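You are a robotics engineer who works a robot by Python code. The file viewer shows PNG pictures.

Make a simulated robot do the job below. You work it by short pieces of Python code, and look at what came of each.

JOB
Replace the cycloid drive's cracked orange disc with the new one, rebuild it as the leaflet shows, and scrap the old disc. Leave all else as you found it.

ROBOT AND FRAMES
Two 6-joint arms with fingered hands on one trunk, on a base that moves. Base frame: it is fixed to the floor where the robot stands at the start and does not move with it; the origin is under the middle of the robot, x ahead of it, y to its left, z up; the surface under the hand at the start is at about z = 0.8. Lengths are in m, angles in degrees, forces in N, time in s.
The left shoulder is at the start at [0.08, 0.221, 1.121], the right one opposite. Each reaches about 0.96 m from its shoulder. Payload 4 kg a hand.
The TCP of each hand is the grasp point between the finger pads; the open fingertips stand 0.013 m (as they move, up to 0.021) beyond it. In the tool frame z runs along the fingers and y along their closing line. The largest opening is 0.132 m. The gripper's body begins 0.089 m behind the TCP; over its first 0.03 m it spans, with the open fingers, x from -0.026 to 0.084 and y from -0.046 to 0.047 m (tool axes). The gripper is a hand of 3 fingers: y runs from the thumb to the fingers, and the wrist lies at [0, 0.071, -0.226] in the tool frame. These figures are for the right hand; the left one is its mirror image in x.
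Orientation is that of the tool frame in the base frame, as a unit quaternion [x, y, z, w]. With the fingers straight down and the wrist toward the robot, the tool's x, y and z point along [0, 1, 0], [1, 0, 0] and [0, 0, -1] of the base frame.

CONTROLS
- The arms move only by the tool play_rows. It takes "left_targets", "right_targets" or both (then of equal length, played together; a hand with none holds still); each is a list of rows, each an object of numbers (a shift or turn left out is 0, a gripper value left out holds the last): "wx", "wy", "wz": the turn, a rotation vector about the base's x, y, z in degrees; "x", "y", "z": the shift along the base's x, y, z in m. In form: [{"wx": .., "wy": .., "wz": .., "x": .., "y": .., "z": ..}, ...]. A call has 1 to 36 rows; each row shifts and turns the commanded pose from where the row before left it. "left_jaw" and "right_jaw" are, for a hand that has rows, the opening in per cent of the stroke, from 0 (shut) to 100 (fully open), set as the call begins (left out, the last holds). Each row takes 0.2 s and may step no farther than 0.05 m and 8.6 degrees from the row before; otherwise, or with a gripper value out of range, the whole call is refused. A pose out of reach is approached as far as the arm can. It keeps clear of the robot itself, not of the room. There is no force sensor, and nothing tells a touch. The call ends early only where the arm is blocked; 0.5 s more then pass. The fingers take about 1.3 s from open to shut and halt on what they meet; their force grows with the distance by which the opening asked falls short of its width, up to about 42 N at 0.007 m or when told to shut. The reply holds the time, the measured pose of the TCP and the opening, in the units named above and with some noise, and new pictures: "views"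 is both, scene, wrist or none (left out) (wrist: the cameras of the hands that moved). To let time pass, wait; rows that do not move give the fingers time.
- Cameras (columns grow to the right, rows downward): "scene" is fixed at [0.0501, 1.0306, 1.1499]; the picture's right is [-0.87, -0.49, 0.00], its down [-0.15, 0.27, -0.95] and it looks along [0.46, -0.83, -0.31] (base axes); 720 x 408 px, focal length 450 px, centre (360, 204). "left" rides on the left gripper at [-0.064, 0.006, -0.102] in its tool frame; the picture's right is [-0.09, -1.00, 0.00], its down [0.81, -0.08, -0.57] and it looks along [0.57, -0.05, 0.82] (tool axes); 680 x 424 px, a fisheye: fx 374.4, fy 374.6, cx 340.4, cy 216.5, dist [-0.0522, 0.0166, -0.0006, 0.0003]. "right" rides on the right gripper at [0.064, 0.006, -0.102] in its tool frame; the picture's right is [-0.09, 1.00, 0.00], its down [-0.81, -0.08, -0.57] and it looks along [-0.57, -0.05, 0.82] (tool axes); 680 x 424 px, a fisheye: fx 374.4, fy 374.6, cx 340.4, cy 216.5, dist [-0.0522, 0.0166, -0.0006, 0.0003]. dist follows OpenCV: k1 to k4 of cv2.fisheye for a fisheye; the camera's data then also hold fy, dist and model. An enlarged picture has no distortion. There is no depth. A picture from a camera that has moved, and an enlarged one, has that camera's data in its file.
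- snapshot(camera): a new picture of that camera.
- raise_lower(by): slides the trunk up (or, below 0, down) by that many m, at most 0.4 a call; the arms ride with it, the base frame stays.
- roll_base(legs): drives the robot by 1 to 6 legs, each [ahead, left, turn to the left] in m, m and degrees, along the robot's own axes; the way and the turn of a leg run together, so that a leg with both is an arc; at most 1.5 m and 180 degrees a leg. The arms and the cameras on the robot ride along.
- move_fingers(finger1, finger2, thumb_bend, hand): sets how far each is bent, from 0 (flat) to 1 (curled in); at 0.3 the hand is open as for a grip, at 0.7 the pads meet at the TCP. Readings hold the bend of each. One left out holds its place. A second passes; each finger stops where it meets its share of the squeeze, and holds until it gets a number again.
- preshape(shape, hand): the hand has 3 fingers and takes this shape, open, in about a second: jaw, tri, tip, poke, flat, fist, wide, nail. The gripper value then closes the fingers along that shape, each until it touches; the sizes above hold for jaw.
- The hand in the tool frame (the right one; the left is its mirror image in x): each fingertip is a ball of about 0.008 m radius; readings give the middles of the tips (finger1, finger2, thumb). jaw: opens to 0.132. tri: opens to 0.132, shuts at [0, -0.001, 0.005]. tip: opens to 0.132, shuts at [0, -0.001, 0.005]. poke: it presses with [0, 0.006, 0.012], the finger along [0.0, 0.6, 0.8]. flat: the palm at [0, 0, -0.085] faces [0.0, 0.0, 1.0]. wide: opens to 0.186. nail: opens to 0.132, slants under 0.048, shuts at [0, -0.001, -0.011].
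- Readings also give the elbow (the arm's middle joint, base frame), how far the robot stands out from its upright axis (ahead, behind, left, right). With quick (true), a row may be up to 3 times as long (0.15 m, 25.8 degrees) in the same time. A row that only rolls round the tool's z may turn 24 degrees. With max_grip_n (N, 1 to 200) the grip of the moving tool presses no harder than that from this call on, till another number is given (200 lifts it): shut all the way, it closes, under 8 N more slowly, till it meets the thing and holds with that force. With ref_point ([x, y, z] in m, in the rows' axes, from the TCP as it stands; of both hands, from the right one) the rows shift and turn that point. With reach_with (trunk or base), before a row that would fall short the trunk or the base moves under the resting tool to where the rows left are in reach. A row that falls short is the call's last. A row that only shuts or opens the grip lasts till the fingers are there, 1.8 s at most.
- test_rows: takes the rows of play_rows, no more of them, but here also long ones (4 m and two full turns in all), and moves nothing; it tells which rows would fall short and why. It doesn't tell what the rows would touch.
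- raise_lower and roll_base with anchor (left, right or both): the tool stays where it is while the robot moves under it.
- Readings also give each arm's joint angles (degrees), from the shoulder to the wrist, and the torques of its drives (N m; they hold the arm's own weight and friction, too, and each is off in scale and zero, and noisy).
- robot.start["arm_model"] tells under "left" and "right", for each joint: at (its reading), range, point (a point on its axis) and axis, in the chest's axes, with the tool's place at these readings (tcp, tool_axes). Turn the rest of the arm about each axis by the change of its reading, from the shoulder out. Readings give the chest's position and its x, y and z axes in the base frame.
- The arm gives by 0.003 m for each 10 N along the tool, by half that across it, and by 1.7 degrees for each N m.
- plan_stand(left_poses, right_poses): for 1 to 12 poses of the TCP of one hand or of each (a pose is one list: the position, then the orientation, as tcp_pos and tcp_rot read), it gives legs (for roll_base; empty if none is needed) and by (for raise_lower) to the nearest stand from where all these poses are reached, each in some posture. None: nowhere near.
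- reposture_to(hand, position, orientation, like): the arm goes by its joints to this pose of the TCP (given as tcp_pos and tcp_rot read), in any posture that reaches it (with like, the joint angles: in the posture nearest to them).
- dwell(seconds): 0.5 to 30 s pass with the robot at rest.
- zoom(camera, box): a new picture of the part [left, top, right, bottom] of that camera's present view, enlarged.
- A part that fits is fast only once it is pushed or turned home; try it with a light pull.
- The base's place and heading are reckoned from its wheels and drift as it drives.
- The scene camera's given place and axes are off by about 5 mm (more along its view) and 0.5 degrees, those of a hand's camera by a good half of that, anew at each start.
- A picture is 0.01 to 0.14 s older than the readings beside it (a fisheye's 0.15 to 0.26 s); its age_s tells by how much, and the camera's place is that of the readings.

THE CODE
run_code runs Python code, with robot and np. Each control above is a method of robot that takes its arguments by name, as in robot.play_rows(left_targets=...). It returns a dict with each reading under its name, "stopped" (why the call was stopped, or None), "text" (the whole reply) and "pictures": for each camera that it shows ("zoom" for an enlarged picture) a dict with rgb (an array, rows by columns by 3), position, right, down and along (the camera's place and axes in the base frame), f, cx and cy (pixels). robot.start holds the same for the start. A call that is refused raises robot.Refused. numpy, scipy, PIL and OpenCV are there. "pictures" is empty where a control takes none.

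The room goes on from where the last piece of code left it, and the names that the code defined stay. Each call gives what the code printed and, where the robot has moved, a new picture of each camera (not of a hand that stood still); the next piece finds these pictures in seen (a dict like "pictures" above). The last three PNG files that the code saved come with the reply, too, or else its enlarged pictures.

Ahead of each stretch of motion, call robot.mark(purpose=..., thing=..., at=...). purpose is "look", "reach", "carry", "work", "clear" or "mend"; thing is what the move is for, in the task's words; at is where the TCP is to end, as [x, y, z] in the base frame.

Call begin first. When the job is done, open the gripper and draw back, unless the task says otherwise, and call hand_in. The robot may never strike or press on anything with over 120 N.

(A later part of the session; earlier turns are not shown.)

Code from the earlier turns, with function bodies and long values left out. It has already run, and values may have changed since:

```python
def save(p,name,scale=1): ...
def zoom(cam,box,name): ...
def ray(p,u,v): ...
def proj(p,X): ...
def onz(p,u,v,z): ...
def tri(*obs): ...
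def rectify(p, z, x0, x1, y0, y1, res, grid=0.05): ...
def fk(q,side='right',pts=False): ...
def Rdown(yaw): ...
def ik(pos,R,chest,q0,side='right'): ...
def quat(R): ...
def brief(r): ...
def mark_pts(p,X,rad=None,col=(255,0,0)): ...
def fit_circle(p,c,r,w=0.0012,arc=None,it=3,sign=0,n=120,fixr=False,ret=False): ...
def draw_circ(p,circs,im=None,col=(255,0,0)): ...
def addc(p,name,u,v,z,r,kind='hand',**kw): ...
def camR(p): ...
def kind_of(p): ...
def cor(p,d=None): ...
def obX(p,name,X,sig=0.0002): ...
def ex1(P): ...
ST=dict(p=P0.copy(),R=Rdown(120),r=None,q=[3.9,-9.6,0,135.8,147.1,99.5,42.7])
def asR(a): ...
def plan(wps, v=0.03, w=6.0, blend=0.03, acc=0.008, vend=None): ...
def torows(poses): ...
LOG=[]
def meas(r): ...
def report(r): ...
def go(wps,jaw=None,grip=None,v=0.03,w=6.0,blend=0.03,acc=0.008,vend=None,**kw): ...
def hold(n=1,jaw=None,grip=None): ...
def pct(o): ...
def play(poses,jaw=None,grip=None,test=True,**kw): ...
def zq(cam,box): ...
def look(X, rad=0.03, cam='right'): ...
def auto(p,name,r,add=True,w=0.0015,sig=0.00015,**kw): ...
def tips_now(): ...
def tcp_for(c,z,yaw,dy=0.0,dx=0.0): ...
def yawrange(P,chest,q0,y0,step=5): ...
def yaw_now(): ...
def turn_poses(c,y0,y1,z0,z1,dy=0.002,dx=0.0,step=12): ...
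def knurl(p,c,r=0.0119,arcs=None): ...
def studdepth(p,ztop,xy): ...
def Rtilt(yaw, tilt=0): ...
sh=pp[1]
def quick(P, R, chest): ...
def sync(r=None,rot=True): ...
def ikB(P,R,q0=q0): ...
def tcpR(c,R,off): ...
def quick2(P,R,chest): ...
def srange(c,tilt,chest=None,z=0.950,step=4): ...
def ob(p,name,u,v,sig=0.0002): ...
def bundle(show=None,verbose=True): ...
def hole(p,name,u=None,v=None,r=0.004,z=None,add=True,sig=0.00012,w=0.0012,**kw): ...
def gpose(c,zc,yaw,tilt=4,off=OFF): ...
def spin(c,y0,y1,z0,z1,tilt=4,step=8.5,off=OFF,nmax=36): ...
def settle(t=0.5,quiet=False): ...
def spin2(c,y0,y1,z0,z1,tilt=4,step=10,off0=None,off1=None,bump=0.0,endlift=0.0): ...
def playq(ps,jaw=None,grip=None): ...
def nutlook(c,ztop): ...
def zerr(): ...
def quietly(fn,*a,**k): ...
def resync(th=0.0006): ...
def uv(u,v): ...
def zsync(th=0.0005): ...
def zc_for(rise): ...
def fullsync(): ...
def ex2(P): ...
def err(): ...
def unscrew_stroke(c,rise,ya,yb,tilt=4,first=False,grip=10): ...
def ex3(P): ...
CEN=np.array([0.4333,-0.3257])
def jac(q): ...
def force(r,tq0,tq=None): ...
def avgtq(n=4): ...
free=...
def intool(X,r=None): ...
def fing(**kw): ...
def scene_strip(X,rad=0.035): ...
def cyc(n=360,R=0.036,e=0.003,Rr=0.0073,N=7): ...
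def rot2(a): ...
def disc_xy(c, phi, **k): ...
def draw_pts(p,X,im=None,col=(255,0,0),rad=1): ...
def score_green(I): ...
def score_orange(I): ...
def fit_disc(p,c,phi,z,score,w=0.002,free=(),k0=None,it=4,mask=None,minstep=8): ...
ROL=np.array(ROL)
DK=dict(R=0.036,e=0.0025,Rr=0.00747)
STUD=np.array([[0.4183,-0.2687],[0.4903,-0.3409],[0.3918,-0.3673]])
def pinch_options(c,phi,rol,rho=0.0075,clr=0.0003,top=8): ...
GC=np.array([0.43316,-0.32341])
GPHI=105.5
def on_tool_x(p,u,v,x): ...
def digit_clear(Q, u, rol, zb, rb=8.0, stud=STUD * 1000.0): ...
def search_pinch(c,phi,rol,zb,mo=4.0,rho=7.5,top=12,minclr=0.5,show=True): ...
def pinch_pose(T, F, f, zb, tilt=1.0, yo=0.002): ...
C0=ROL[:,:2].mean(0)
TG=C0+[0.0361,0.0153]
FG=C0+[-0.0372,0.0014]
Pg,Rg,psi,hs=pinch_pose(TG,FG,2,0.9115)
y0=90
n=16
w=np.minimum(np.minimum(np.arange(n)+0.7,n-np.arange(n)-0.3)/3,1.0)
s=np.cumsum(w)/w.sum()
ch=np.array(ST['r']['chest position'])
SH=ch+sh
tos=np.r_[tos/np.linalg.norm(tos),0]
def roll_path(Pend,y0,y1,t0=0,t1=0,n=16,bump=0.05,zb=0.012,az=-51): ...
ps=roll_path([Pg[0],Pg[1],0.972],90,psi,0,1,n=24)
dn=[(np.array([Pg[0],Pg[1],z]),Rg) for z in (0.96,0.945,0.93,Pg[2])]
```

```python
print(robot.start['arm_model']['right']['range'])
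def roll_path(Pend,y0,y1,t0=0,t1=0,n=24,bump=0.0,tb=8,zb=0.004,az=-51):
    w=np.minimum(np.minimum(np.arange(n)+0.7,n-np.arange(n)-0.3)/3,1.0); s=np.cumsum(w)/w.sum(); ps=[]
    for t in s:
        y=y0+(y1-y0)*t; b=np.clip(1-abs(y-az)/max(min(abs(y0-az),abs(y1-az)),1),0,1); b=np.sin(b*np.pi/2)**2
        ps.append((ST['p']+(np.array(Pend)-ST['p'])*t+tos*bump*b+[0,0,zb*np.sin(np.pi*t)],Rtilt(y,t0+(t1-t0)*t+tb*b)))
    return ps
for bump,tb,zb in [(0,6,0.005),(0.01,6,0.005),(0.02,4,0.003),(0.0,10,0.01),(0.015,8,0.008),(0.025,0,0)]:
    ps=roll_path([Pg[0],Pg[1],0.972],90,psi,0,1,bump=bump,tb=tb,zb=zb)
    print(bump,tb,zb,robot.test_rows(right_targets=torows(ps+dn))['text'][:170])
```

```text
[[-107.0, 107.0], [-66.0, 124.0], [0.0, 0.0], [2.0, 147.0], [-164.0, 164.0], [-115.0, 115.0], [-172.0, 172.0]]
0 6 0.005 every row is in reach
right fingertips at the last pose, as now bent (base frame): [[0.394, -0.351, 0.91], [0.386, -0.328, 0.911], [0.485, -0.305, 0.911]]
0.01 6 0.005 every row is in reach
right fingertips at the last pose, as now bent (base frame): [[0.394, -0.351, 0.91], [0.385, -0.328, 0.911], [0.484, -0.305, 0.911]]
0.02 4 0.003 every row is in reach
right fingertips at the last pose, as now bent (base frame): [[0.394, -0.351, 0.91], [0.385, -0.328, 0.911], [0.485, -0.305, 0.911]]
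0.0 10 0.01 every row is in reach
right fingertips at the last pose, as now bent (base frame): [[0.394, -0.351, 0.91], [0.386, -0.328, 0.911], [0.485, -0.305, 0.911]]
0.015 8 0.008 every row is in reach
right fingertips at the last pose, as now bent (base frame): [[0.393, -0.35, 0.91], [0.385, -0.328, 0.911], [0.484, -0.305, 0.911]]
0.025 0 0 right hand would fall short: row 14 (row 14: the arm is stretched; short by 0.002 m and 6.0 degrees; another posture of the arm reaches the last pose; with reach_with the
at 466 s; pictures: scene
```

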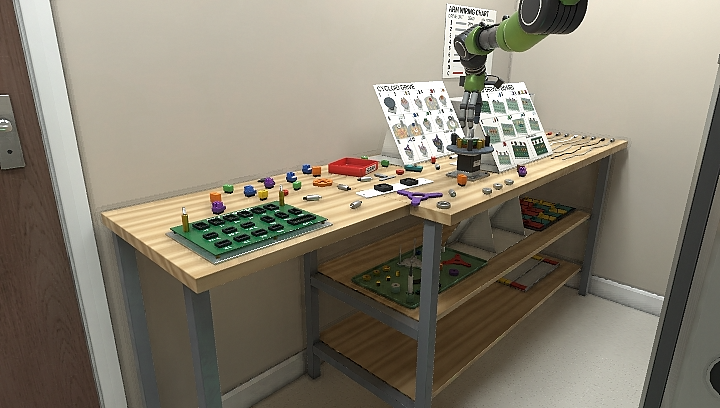

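```python
robot.mark(purpose='reach',thing='green disc with the flange on it',at=[float(v) for v in Pg.round(4)])
ps=roll_path([Pg[0],Pg[1],0.968],90,psi,0,1,bump=0.008,tb=7,zb=0.008)
dn=[(np.array([Pg[0],Pg[1],z]),Rg) for z in (0.960,0.951,0.944,0.940,0.938)]
r=playq(ps+dn,jaw=pct(0.066),grip=8)
r=fing(finger1=0.32)
free3=avgtq(2); brief(ST['r'])
def survey(p,disc=None,z=0.9167,score=score_green,show=True):
    rol=[]
    for i in range(7):
        c,rr,inl=fit_circle(p,[ROL[i][0],ROL[i][1],0.9172],0.0063,w=0.0012); rol.append(np.r_[c,rr,inl])
    rol=np.array(rol); ok=(rol[:,4]>0.6)&(np.abs(rol[:,3]-0.00635)<0.0002)
    d=(rol[:,:2]-ROL[:,:2])*1e3
    if show: print('roller shifts',[tuple(d[i].round(1)) if ok[i] else None for i in range(7)],'mean',d[ok].mean(0).round(2))
    return rol,ok,d[ok].mean(0)/1e3
np.set_printoptions(legacy='1.25',suppress=True,precision=4)
q=look(np.array([CEN[0],CEN[1],0.92]),0.055); rol,ok,dm=survey(q)
x,n,inl,E,B=fit_disc(q,GC,GPHI,0.9167,score_green,w=0.002,k0=DK); print(x,n,inl)
P,R=meas(ST['r']); T=tips_now()+R@[0,0.002,0]
im=mark_pts(q,T,0.008); im=draw_circ(q,[([t[0],t[1],0.9172],0.008) for t in T[1:]],im,(0,255,255)); save(im,'a.png',1.5)
print('target-meas',((Pg+np.r_[dm,0]-P)*1e3).round(1))
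```

```text
t 472.6 stop None pos [ 0.4358 -0.3226  0.9372] err mm [-0.8 -0.1 -0.8] rot err [ 0.24  0.11 -0.36] open 0.0654 bend [0.5, 0.5, 0.5] 
   q [57.4, 30.6, 0.0, 45.8, 40.4, -71.7, 91.2] tq [-0.37, 16.85, 1.48, 7.34, 0.57, 0.25, 0.04] chz 1.5866 
   tips [[0.012, 0.0411, 0.0059], [-0.0114, 0.0404, 0.0055], [-0.0003, -0.0426, 0.0035]]
t 473.9 stop None pos [ 0.4361 -0.3224  0.9371] err mm [-0.5  0.1 -0.9] rot err [ 0.24  0.11 -0.36] open 0.0853 bend [0.39, 0.5, 0.5] 
   q [57.3, 30.6, 0.0, 45.8, 40.4, -71.7, 91.2] tq [0.03, 15.68, 1.63, 7.38, 0.5, 0.18, 0.07] chz 1.5866 
   tips [[0.0118, 0.0587, 0.0065], [-0.0114, 0.0404, 0.0055], [-0.0003, -0.0426, 0.0035]]
t 474.9 stopped None pos [0.4361, -0.3224, 0.9371] yaw -160.4 z [-0.018 -0.002 -1.   ] open 0.0934 bend [0.35, 0.5, 0.5] 
   q [57.3, 30.6, 0.0, 45.8, 40.4, -71.7, 91.2] tq [-0.05, 16.04, 1.64, 7.33, 0.49, 0.18, 0.07] chest [0.003, 0.337, 1.5866] 
   tips [[0.0115, 0.066, 0.0053], [-0.0114, 0.0404, 0.0055], [-0.0003, -0.0426, 0.0035]]
roller shifts [(0.0, 0.6), (0.0, 0.4), (-0.2, 0.3), (-0.6, 0.1), (-0.1, 0.4), (-0.7, 0.7), (-0.2, 0.7)] mean [-0.26  0.44]
[ 432.9869 -323.319   105.3483] 278 0.6187050359712231
target-meas [  0.3   0.4 -20.6]
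at 475 s; pictures: scene, right, a.png
```

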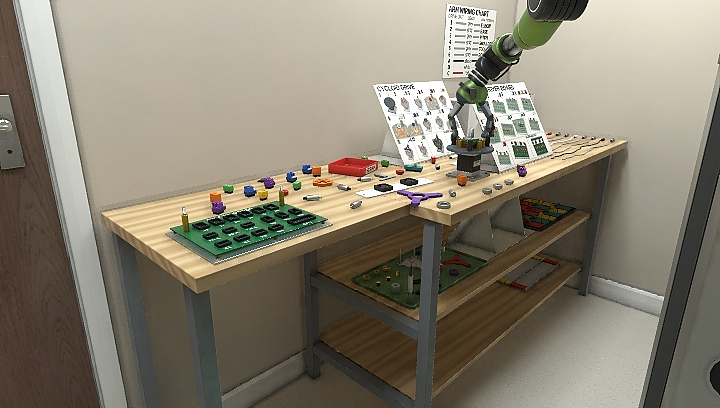

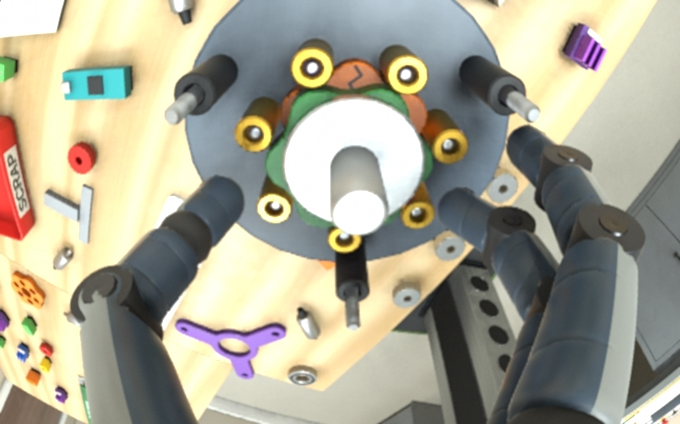

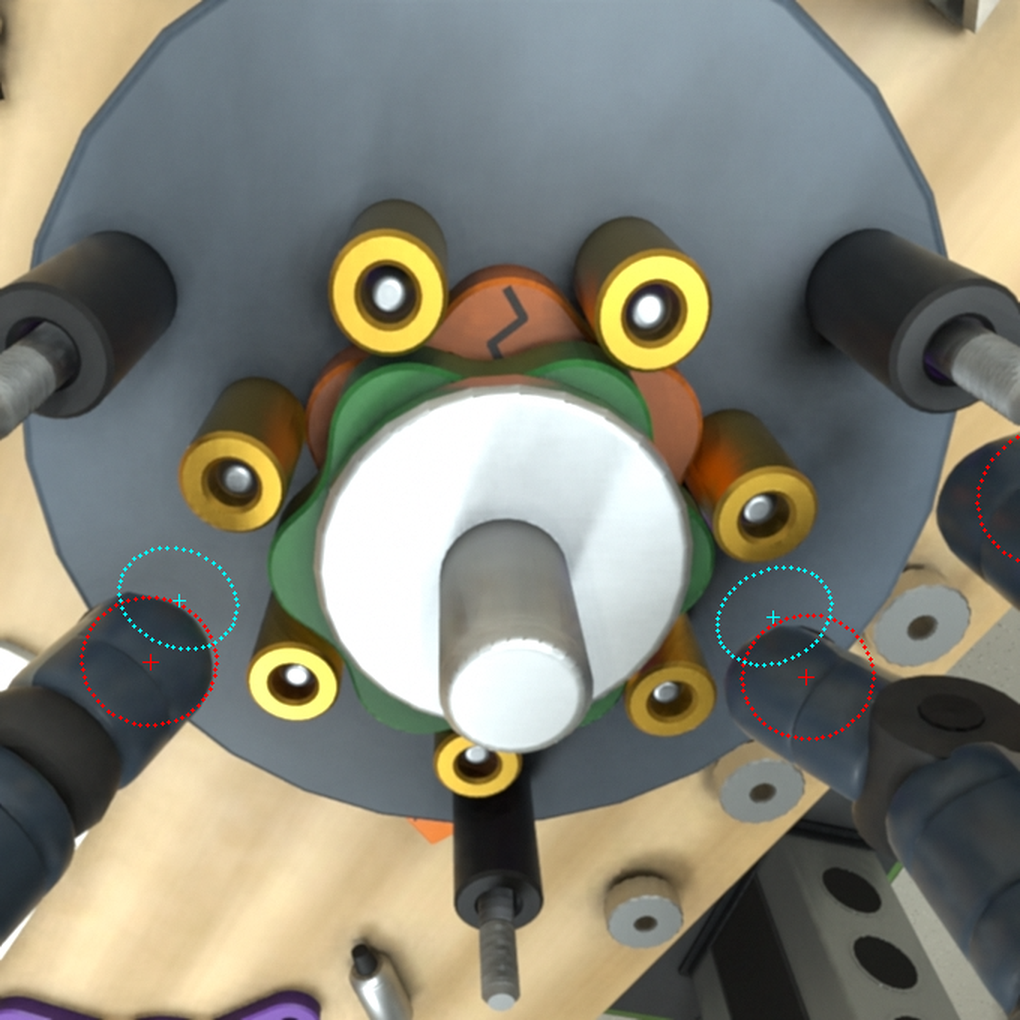

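```python
tgt=Pg+np.r_[dm,0]-err()*0.7
r=go([((tgt[0],tgt[1],0.930),None),((tgt[0],tgt[1],0.9170),None)],v=0.005,acc=0.003,vend=0.002,blend=0.004)
settle(); print(force(ST['r'],free3))
q=look(np.array([CEN[0],CEN[1],0.917]),0.055); rol,ok,dm=survey(q)
P,R=meas(ST['r']); print('target-meas',((Pg+np.r_[dm,0]-P)*1e3).round(1))
save(q,'a.png',1.5)
s=look(np.array([CEN[0],CEN[1],0.915]),0.04,'scene'); save(s,'c.png',1.5)
```

```text
t 476.6 stop None pos [ 0.4378 -0.3217  0.9159] err mm [ 1.   0.4 -1.1] rot err [ 0.3   0.2  -0.37] open 0.0981 bend [0.32, 0.5, 0.5] 
   q [57.3, 33.1, 0.0, 37.7, 41.8, -67.4, 87.3] tq [0.52, 16.66, 1.4, 6.84, 0.54, 0.22, 0.03] chz 1.5866 
   tips [[0.0119, 0.0714, 0.005], [-0.0114, 0.0404, 0.0055], [-0.0003, -0.0426, 0.0035]]
t 477.1 stop None pos [ 0.4377 -0.3219  0.916 ] err mm [ 0.9  0.2 -1. ] rot err [ 0.24  0.11 -0.36] open 0.0981 bend [0.32, 0.5, 0.5] 
   q [57.3, 33.2, 0.0, 37.7, 41.8, -67.4, 87.3] tq [-0.48, 16.34, 1.49, 7.31, 0.52, 0.17, 0.09] chz 1.5866 
   tips [[0.0119, 0.0714, 0.005], [-0.0114, 0.0404, 0.0055], [-0.0003, -0.0426, 0.0035]]
(array([-0.2, -0.2,  0. ]), array([-0.3 ,  0.39, -0.11, -0.06, -0.01,  0.  ]))
roller shifts [(-0.2, -0.9), (-0.2, -1.1), (-0.5, -1.3), (-0.6, -1.4), (-0.2, -1.1), (-0.7, -0.8), (-0.3, -0.8)] mean [-0.38 -1.06]
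target-meas [-1.4 -1.6  0.5]
at 477 s; pictures: scene, right, a.png, c.png
```

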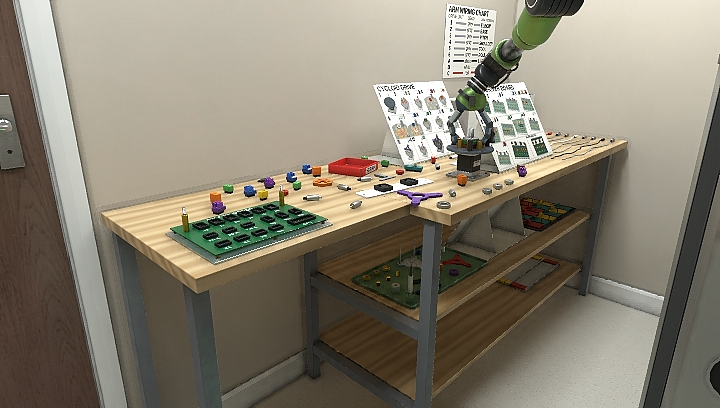

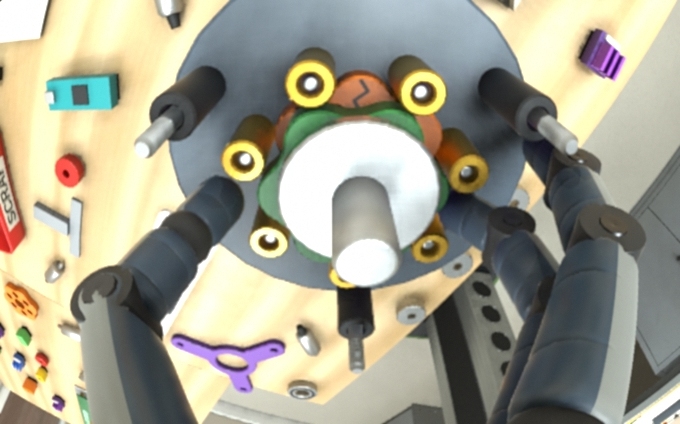

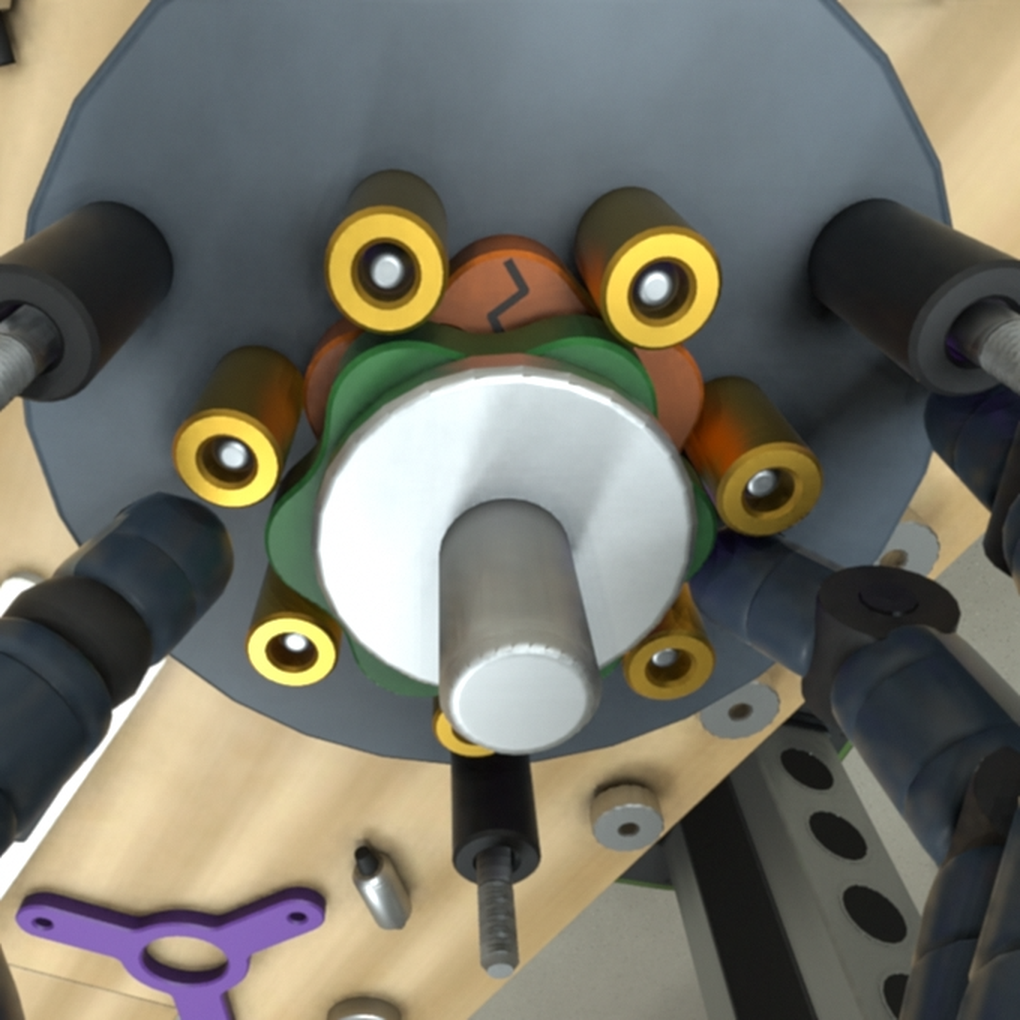

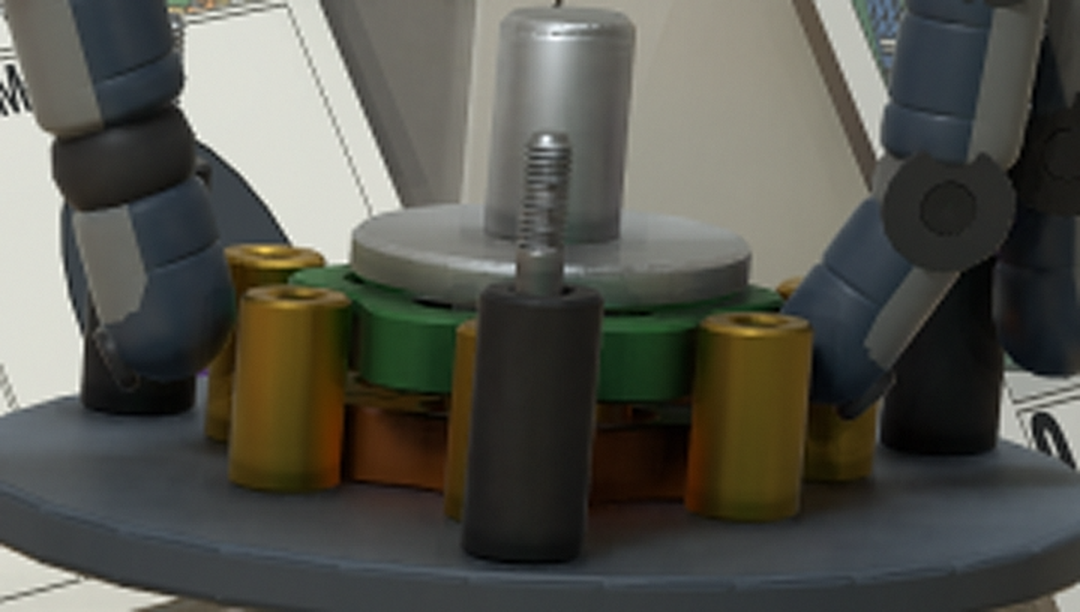

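```python
r=fing(finger2=0.58,thumb_bend=0.58)
for i in range(4):
    r=settle(quiet=True); print(r['clock'],r['right_tcp_pos'],r['right_bend'],r['right_fingertips'],force(r,free3)[0])
q=look(np.array([CEN[0],CEN[1],0.917]),0.055); rol,ok,dm=survey(q)
x,n,inl,E,B=fit_disc(q,GC+dm,GPHI,0.9167,score_green,w=0.002,k0=DK); print(x,n,inl)
save(q,'a.png',1.5)
s=look(np.array([CEN[0],CEN[1],0.915]),0.04,'scene'); save(s,'c.png',1.5)
```

```text
t 478.0 stop None pos [ 0.4356 -0.321   0.9161] err mm [-1.2  1.1 -0.9] rot err [ 0.3   0.2  -0.37] open 0.0907 bend [0.32, 0.52, 0.56] 
   q [57.2, 33.1, 0.0, 37.8, 41.8, -67.5, 87.4] tq [0.79, 16.46, 1.35, 7.56, 0.3, 0.48, -0.07] chz 1.5866 
   tips [[0.0119, 0.0714, 0.005], [-0.011, 0.0363, 0.0062], [-0.0001, -0.0346, 0.0054]]
478.5 [0.4353, -0.3209, 0.9159] [0.32, 0.52, 0.55] [[0.0119, 0.0714, 0.005], [-0.0119, 0.0373, 0.0048], [-0.0001, -0.0346, 0.0054]] [-0.4  2.2  0.3]
479.0 [0.4353, -0.3209, 0.9159] [0.32, 0.53, 0.55] [[0.0119, 0.0714, 0.005], [-0.0119, 0.0373, 0.0048], [-0.0001, -0.0346, 0.0054]] [-0.8  2.4  0.7]
479.5 [0.4353, -0.3209, 0.9159] [0.32, 0.53, 0.55] [[0.0119, 0.0714, 0.005], [-0.0119, 0.0373, 0.0048], [-0.0001, -0.0346, 0.0054]] [-0.5  2.3  0.5]
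480.1 [0.4353, -0.3209, 0.9159] [0.32, 0.53, 0.55] [[0.0119, 0.0714, 0.005], [-0.0119, 0.0373, 0.0048], [-0.0001, -0.0346, 0.0054]] [-0.9  2.7  0.8]
roller shifts [(0.5, 0.3), (0.7, 0.5), (0.3, 0.1), (0.3, 0.1), (0.8, 0.2), (0.1, 0.3), (0.4, 0.3)] mean [0.43 0.27]
[ 434.0818 -323.8644  108.6904] 253 0.8616600790513834
at 480 s; pictures: scene, right, a.png, c.png
```

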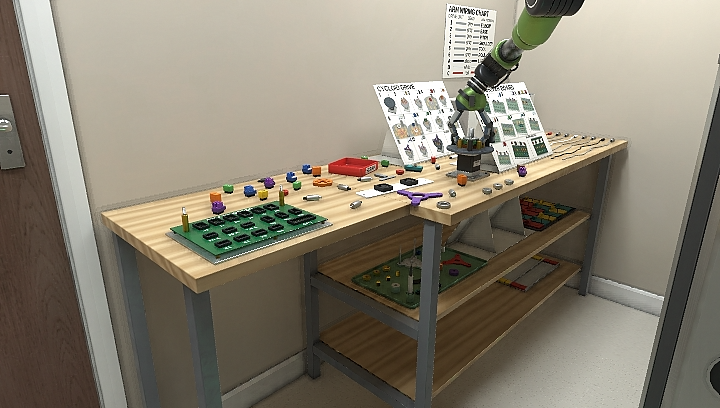

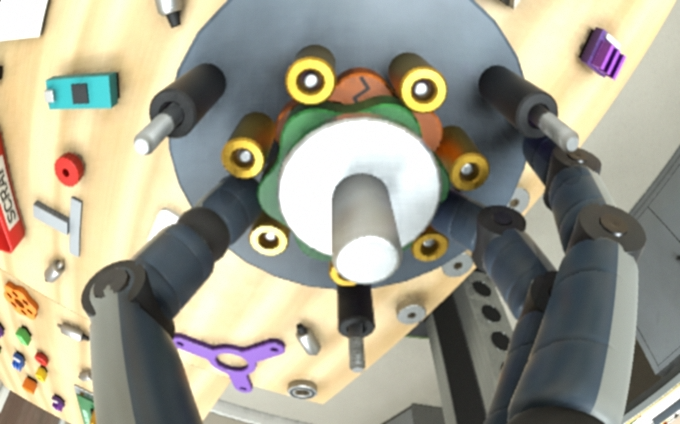

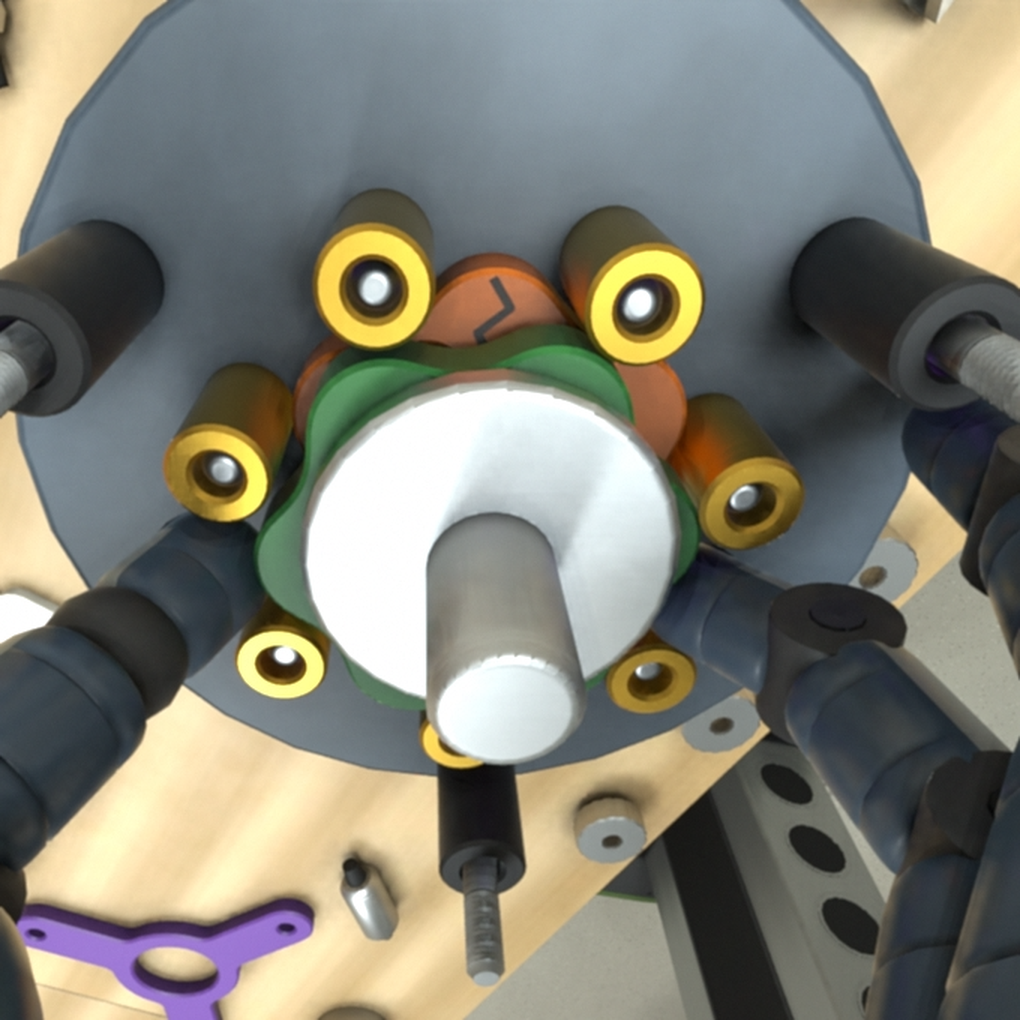

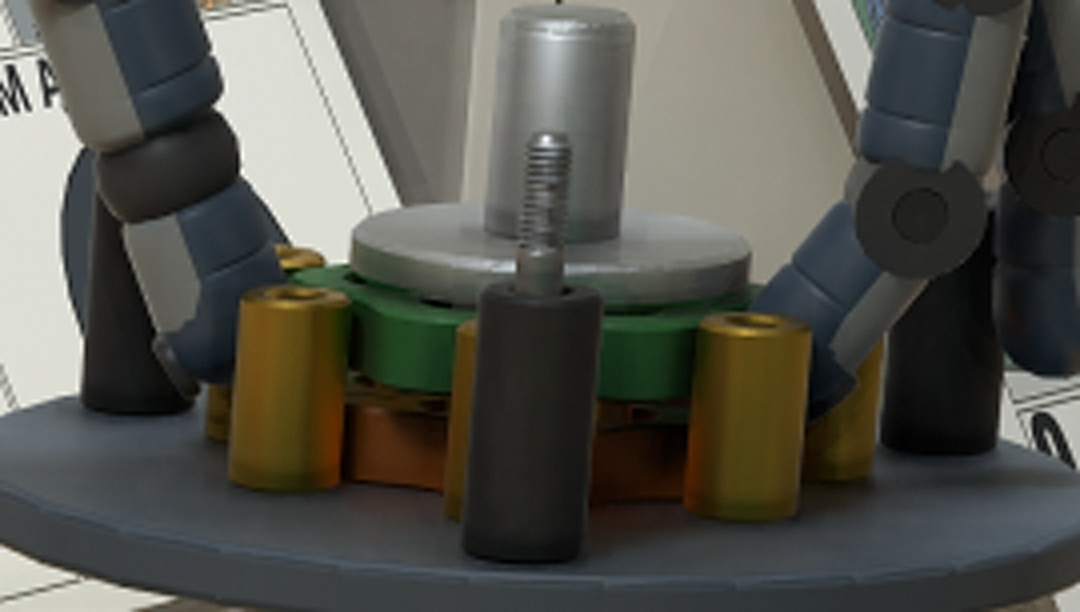

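```python
robot.mark(purpose='carry',thing='green disc with the flange on it',at=[0.467,-0.155,0.816])
XS=[CEN[0],CEN[1],0.92]
P=ST['p'].copy()
r=go([(P+[-0.0012,0.0012,0.005],None)],v=0.002,acc=0.002); print(force(r,free3))
for i in range(2):
    r=settle(quiet=True); print(r['clock'],r['right_tcp_pos'],r['right_bend'],r['right_fingertips'],force(r,free3)[0])
q=look(np.array([CEN[0],CEN[1],0.92]),0.055); rol,ok,dm=survey(q)
save(q,'a.png',1.5)
s=look(np.array([CEN[0],CEN[1],0.915]),0.04,'scene'); save(s,'c.png',1.5)
```

```text
t 481.4 stop None pos [ 0.4355 -0.3208  0.921 ] err mm [-0.1  0.1 -1. ] rot err [ 0.36 -0.11 -0.05] open 0.0913 bend [0.32, 0.53, 0.55] 
   q [57.4, 31.8, 0.0, 41.0, 41.4, -69.1, 88.3] tq [0.77, 16.08, 1.46, 8.03, 0.2, 0.18, 0.2] chz 1.5866 
   tips [[0.0119, 0.0714, 0.005], [-0.0117, 0.0353, 0.0055], [0.0001, -0.0351, 0.004]]
(array([ 2. ,  0.2, -1.8]), array([-0.18, -0.36,  0.29, -0.03,  0.07,  0.08]))
481.9 [0.4354, -0.3208, 0.9212] [0.32, 0.53, 0.55] [[0.0119, 0.0714, 0.005], [-0.0117, 0.0353, 0.0055], [-0.0004, -0.035, 0.0048]] [ 1.4  0.  -0.5]
482.4 [0.4354, -0.3208, 0.9213] [0.32, 0.53, 0.55] [[0.0119, 0.0714, 0.005], [-0.0117, 0.0353, 0.0055], [-0.0004, -0.035, 0.0048]] [ 1.3 -0.1  0.2]
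roller shifts [(0.4, -0.0), (0.0, 1.3), (0.0, -0.4), (-0.7, -0.2), (0.3, -0.1), (-0.3, 0.2), (0.2, 0.2)] mean [-0.01  0.15]
at 482 s; pictures: scene, right, a.png, c.png
```

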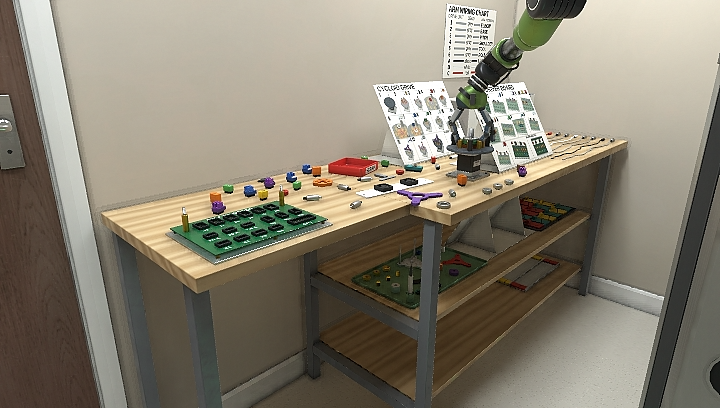

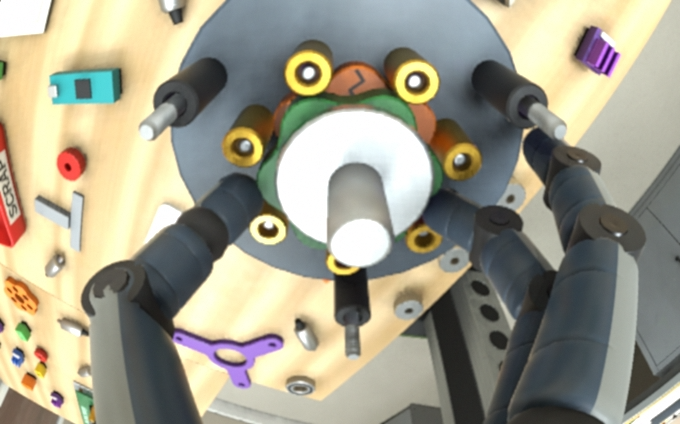

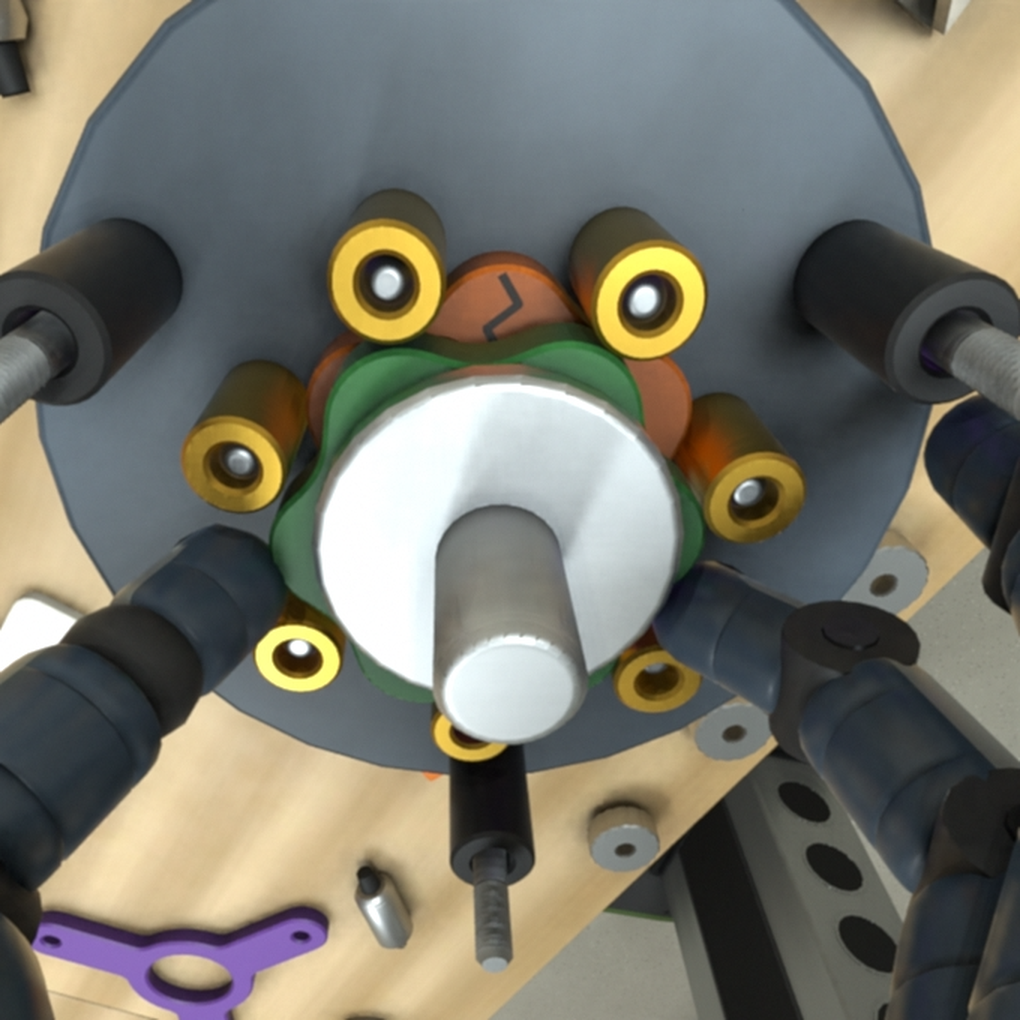

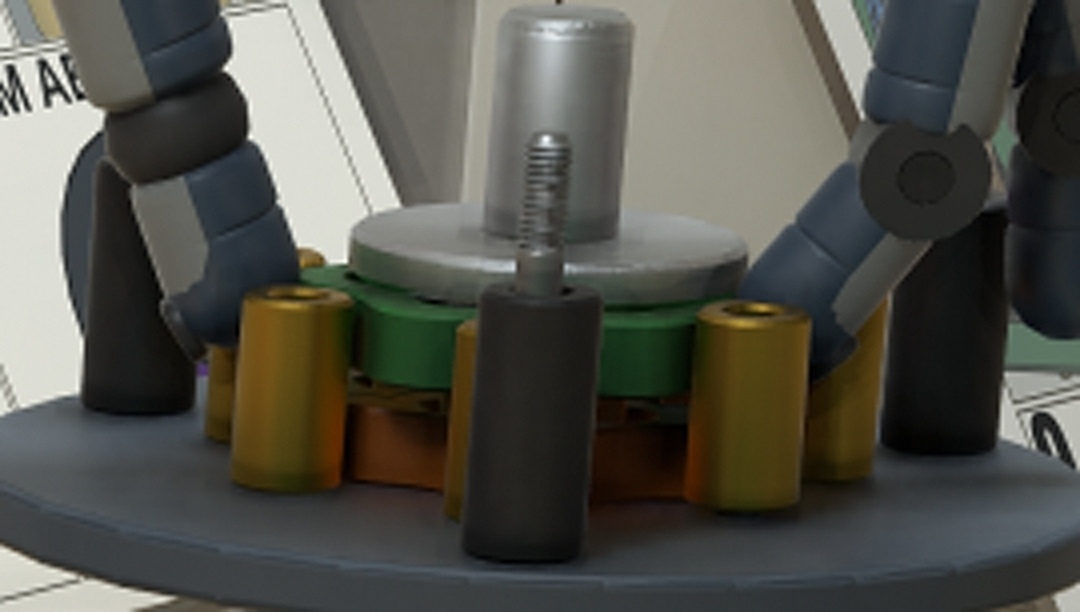

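```python
robot.mark(purpose='mend',thing='green disc',at=[0.436,-0.322,0.916])
def st(n=2,f=None):
    for i in range(n):
        r=settle(quiet=True); print('  ',r['clock'],r['right_tcp_pos'],r['right_bend'],(np.array(r['right_fingertips'])[:,1:]*1e3).round(1).tolist(),force(r,free3 if f is None else f)[0])
for k in range(2):
    r=play([(ST['p']+[0.0003,-0.0005,-0.0028],ST['R'])],test=False); print(force(r,free3)[0])
    st(2)
s=look(np.array([CEN[0],CEN[1],0.915]),0.04,'scene'); save(s,'c.png',1.5)
```

```text
t 482.9 stop None pos [ 0.4368 -0.3205  0.9205] err mm [0.9 0.9 1.3] rot err [ 0.27 -0.05 -0.05] open 0.0911 bend [0.32, 0.53, 0.55] 
   q [57.4, 32.4, 0.0, 39.6, 41.5, -68.5, 87.8] tq [0.43, 15.5, 1.51, 6.46, 0.09, 0.52, -0.02] chz 1.5857 
   tips [[0.0119, 0.0714, 0.005], [-0.012, 0.0365, 0.0039], [-0.0004, -0.035, 0.0048]]
[0.2 1.4 3.4]
   483.4 [0.4356, -0.3213, 0.9192] [0.32, 0.53, 0.55] [[71.4, 5.0], [36.5, 3.9], [-35.0, 4.8]] [0.4 1.8 1.7]
   483.9 [0.4356, -0.3214, 0.9189] [0.32, 0.53, 0.55] [[71.4, 5.0], [36.5, 3.9], [-35.0, 4.8]] [0.4 1.4 1.9]
t 484.5 stop None pos [ 0.4359 -0.3206  0.9172] err mm [-0.3  1.3  0.8] rot err [ 0.33  0.05 -0.05] open 0.0908 bend [0.32, 0.53, 0.56] 
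   q [57.3, 33.0, 0.0, 38.1, 41.7, -67.7, 87.3] tq [0.66, 14.94, 1.43, 5.78, -0.07, 0.6, -0.05] chz 1.5853 
   tips [[0.0119, 0.0714, 0.005], [-0.012, 0.0365, 0.0039], [-0.0006, -0.0339, 0.0053]]
[0.3 1.8 5.2]
   485.0 [0.4363, -0.3203, 0.9163] [0.32, 0.53, 0.56] [[71.4, 5.0], [36.5, 3.9], [-35.0, 5.2]] [0.3 1.9 3.8]
   485.5 [0.4377, -0.3196, 0.9157] [0.32, 0.53, 0.56] [[71.4, 5.0], [36.5, 3.9], [-35.0, 5.2]] [0.3 1.7 2.5]
at 486 s; pictures: scene, right, c.png
```

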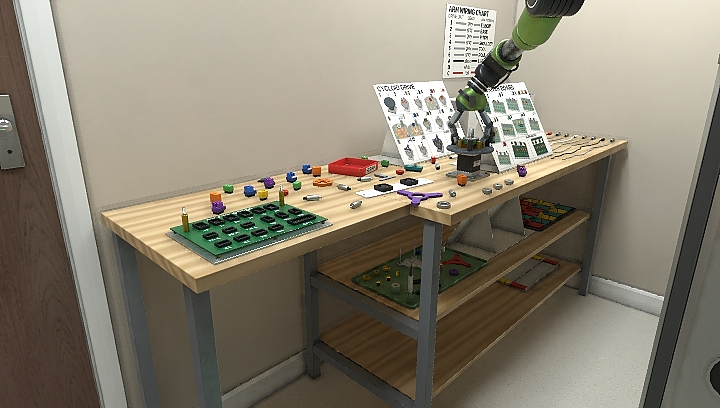

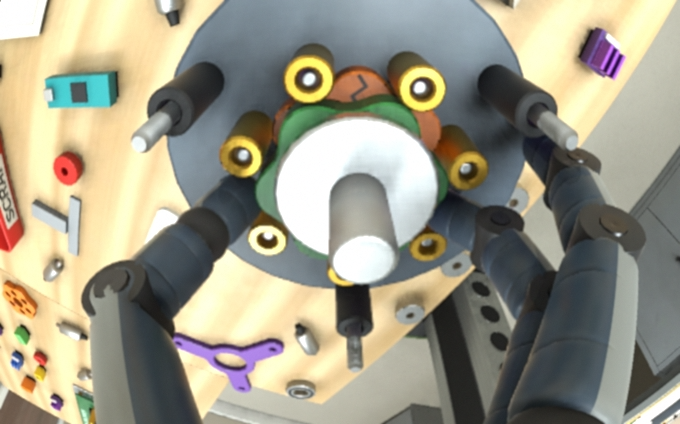

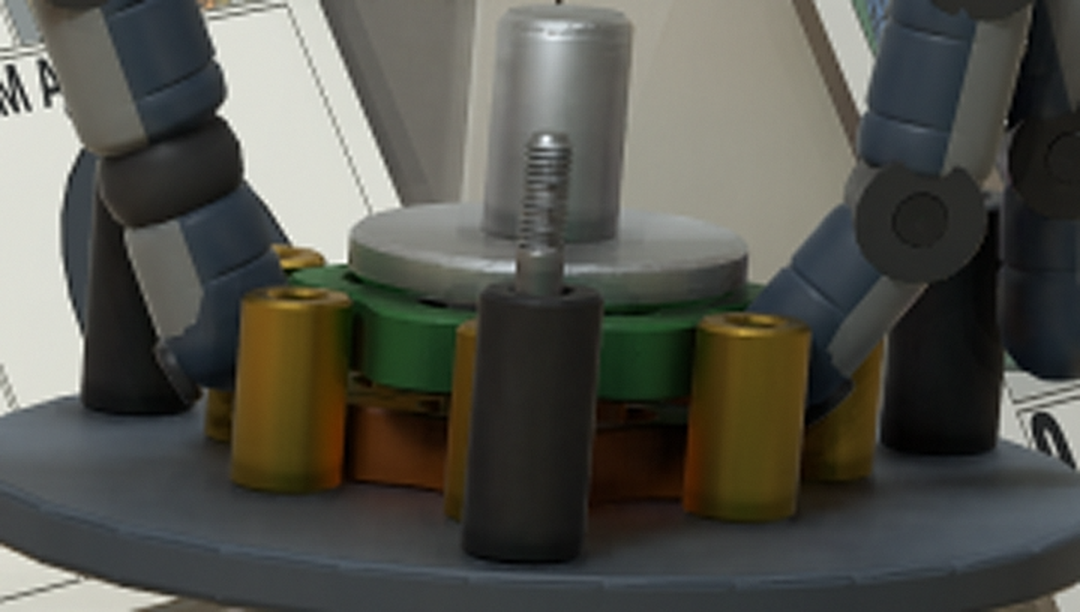

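```python
st(3)
for p_,R_,r in LOG:
    if 285<r['clock']<352:
        t=np.array(r['right_fingertips'])*1e3
        P,R=meas(r)
        print('%.1f'%r['clock'],P.round(4),'ez %.1f'%((P-p_)[2]*1e3),'yaw %.0f'%np.degrees(np.arctan2(R[1,1],R[0,1])),'op %.1f'%(r['right_opening']*1e3),'y',t[:,1].round(1),'z',t[:,2].round(1),force(r,free)[0])
```

```text
486.0 [0.4377, -0.3196, 0.9155] [0.32, 0.53, 0.56] [[71.4, 5.0], [36.5, 3.9], [-35.0, 5.2]] [0.6 2.  1.1]
   486.6 [0.4377, -0.3197, 0.9154] [0.32, 0.53, 0.56] [[71.4, 5.0], [36.5, 3.9], [-35.0, 5.2]] [0.7 2.2 1.1]
   487.1 [0.4377, -0.3197, 0.9154] [0.32, 0.53, 0.56] [[71.4, 5.0], [36.5, 3.9], [-35.0, 5.2]] [0.5 2.1 1. ]
291.0 [ 0.4201 -0.2727  0.9482] ez -1.6 yaw 114 op 19.2 y [ 18.5  15.4 -16.3] z [5.5 4.9 3. ] [ 1.7 -0.2  3.2]
292.6 [ 0.4198 -0.2727  0.9486] ez -1.2 yaw 114 op 36.9 y [ 25.  25. -28.] z [4.3 5.7 4.5] [-0.2  0.3  3.3]
297.5 [ 0.4208 -0.2685  0.9487] ez -1.1 yaw 146 op 34.7 y [ 25.   25.  -26.4] z [4.3 5.7 4.4] [-1.1 -0.2  2.3]
298.9 [ 0.421  -0.2684  0.9485] ez -0.4 yaw 146 op 18.4 y [ 19.3  16.  -15.7] z [4.8 4.3 3.8] [-0.7  0.1  0.3]
306.3 [ 0.42   -0.2716  0.9507] ez 0.0 yaw 114 op 17.0 y [ 17.4  15.2 -15.7] z [4.4 5.2 3.8] [ 2.  -0.1  0.8]
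308.0 [ 0.4204 -0.2725  0.9493] ez -1.4 yaw 114 op 33.8 y [ 25.   25.4 -25.9] z [5.8 4.4 4. ] [-0.1 -0.3  1.5]
311.6 [ 0.418 -0.265  0.952] ez 1.3 yaw -110 op 33.9 y [ 25.   25.4 -25.9] z [5.8 4.4 4. ] [-0.1 -2.7 -2.5]
312.9 [ 0.4186 -0.2664  0.9516] ez -0.1 yaw -110 op 18.4 y [ 17.6  16.9 -17.3] z [6.  4.8 4.6] [-0.1 -4.7 -2.4]
318.1 [ 0.419  -0.2711  0.9497] ez -1.2 yaw 114 op 19.8 y [ 17.   15.7 -17.3] z [4.9 5.  2.7] [-2.  -0.7  3.6]
320.3 [ 0.4198 -0.2705  0.9674] ez -1.5 yaw 113 op 19.8 y [ 17.   15.7 -17.3] z [4.9 5.  2.7] [ 0.2 -0.4  0.6]
324.4 [ 0.3316 -0.162   0.816 ] ez 0.5 yaw 108 op 19.3 y [ 17.   15.7 -18.5] z [4.9 5.  3.2] [-0.1  0.5  8.2]
325.5 [ 0.3316 -0.1621  0.8163] ez 0.8 yaw 108 op 33.9 y [ 25.1  23.7 -26. ] z [6.2 5.5 3.6] [ 0.4 -0.3  7.3]
326.0 [ 0.3316 -0.1621  0.8163] ez 0.8 yaw 108 op 33.9 y [ 25.1  24.5 -26. ] z [6.2 5.  3.6] [ 0.4 -0.4  6.2]
328.1 [ 0.3319 -0.168   0.8797] ez -0.8 yaw 107 op 34.1 y [ 25.1  24.5 -26. ] z [6.2 5.  3.6] [ 0.4 -0.2  5.5]
330.9 [ 0.426  -0.3069  0.9854] ez 0.4 yaw 105 op 101.3 y [ 58.8  59.2 -60.2] z [4.6 4.8 4.8] [-0.   0.   0.3]
331.4 [ 0.4259 -0.3069  0.9853] ez 0.3 yaw 105 op 101.3 y [ 58.8  59.2 -60.2] z [4.6 4.8 4.8] [0.3 0.2 0.9]
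333.4 [ 0.4283 -0.3071  0.9365] ez -0.7 yaw 105 op 101.3 y [ 58.8  59.2 -60.2] z [4.6 4.8 4.8] [-0.3  0.5  1.4]
333.9 [ 0.4282 -0.307   0.9365] ez -0.7 yaw 105 op 101.3 y [ 58.8  59.2 -60.2] z [4.6 4.8 4.8] [0.1 0.2 1.3]
335.1 [ 0.4284 -0.3071  0.9365] ez -0.7 yaw 105 op 87.6 y [ 53.4  50.  -52.7] z [4.4 4.4 3.6] [0.4 0.1 1.3]
335.6 [ 0.4284 -0.3071  0.9364] ez -0.8 yaw 105 op 86.3 y [ 53.4  50.  -51.6] z [4.4 4.4 3.9] [ 0.7 -0.2  0.6]
337.3 [ 0.4297 -0.306   0.9507] ez -1.5 yaw 105 op 86.0 y [ 53.4  50.  -53.1] z [4.4 4.4 4.1] [ 0.4 -0.3  0.2]
337.8 [ 0.4295 -0.3062  0.9505] ez -1.7 yaw 105 op 86.0 y [ 53.4  50.  -53.1] z [4.4 4.4 4.1] [0.2 0.6 1.1]
342.5 [ 0.4756 -0.009   0.8146] ez 0.0 yaw 105 op 86.0 y [ 53.4  50.  -51.6] z [4.4 4.4 4. ] [1.2 1.5 5. ]
343.0 [ 0.4758 -0.0088  0.8147] ez 0.1 yaw 105 op 86.0 y [ 53.4  50.  -51.6] z [4.4 4.4 4. ] [1.8 1.3 4. ]
343.9 [ 0.4754 -0.0105  0.8141] ez 0.8 yaw 105 op 86.0 y [ 53.4  50.  -51.6] z [4.4 4.4 4. ] [1.2 2.2 5.7]
345.0 [ 0.4753 -0.0105  0.8142] ez 0.9 yaw 105 op 100.3 y [ 58.5  59.3 -59.9] z [5.  4.9 4.2] [1.6 1.3 4.5]
345.5 [ 0.4753 -0.0105  0.8142] ez 0.9 yaw 105 op 100.3 y [ 58.5  59.3 -59.9] z [5.  4.9 4.2] [1.5 1.7 5.1]
346.8 [ 0.4721 -0.0244  0.8759] ez -0.2 yaw 105 op 100.3 y [ 58.5  59.3 -59.9] z [5.  4.9 4.2] [1.9 1.  3.8]
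350.3 [ 0.4369 -0.327   0.9823] ez 0.5 yaw 105 op 29.4 y [ 22.9  23.1 -24.3] z [5.8 5.9 3.9] [-0.3  0.3  0.5]
350.8 [ 0.4368 -0.3268  0.9822] ez 0.4 yaw 105 op 29.4 y [ 22.9  23.1 -24.3] z [5.8 5.9 3.9] [ 0.3 -0.1 -0.3]
at 487 s; pictures: scene
```

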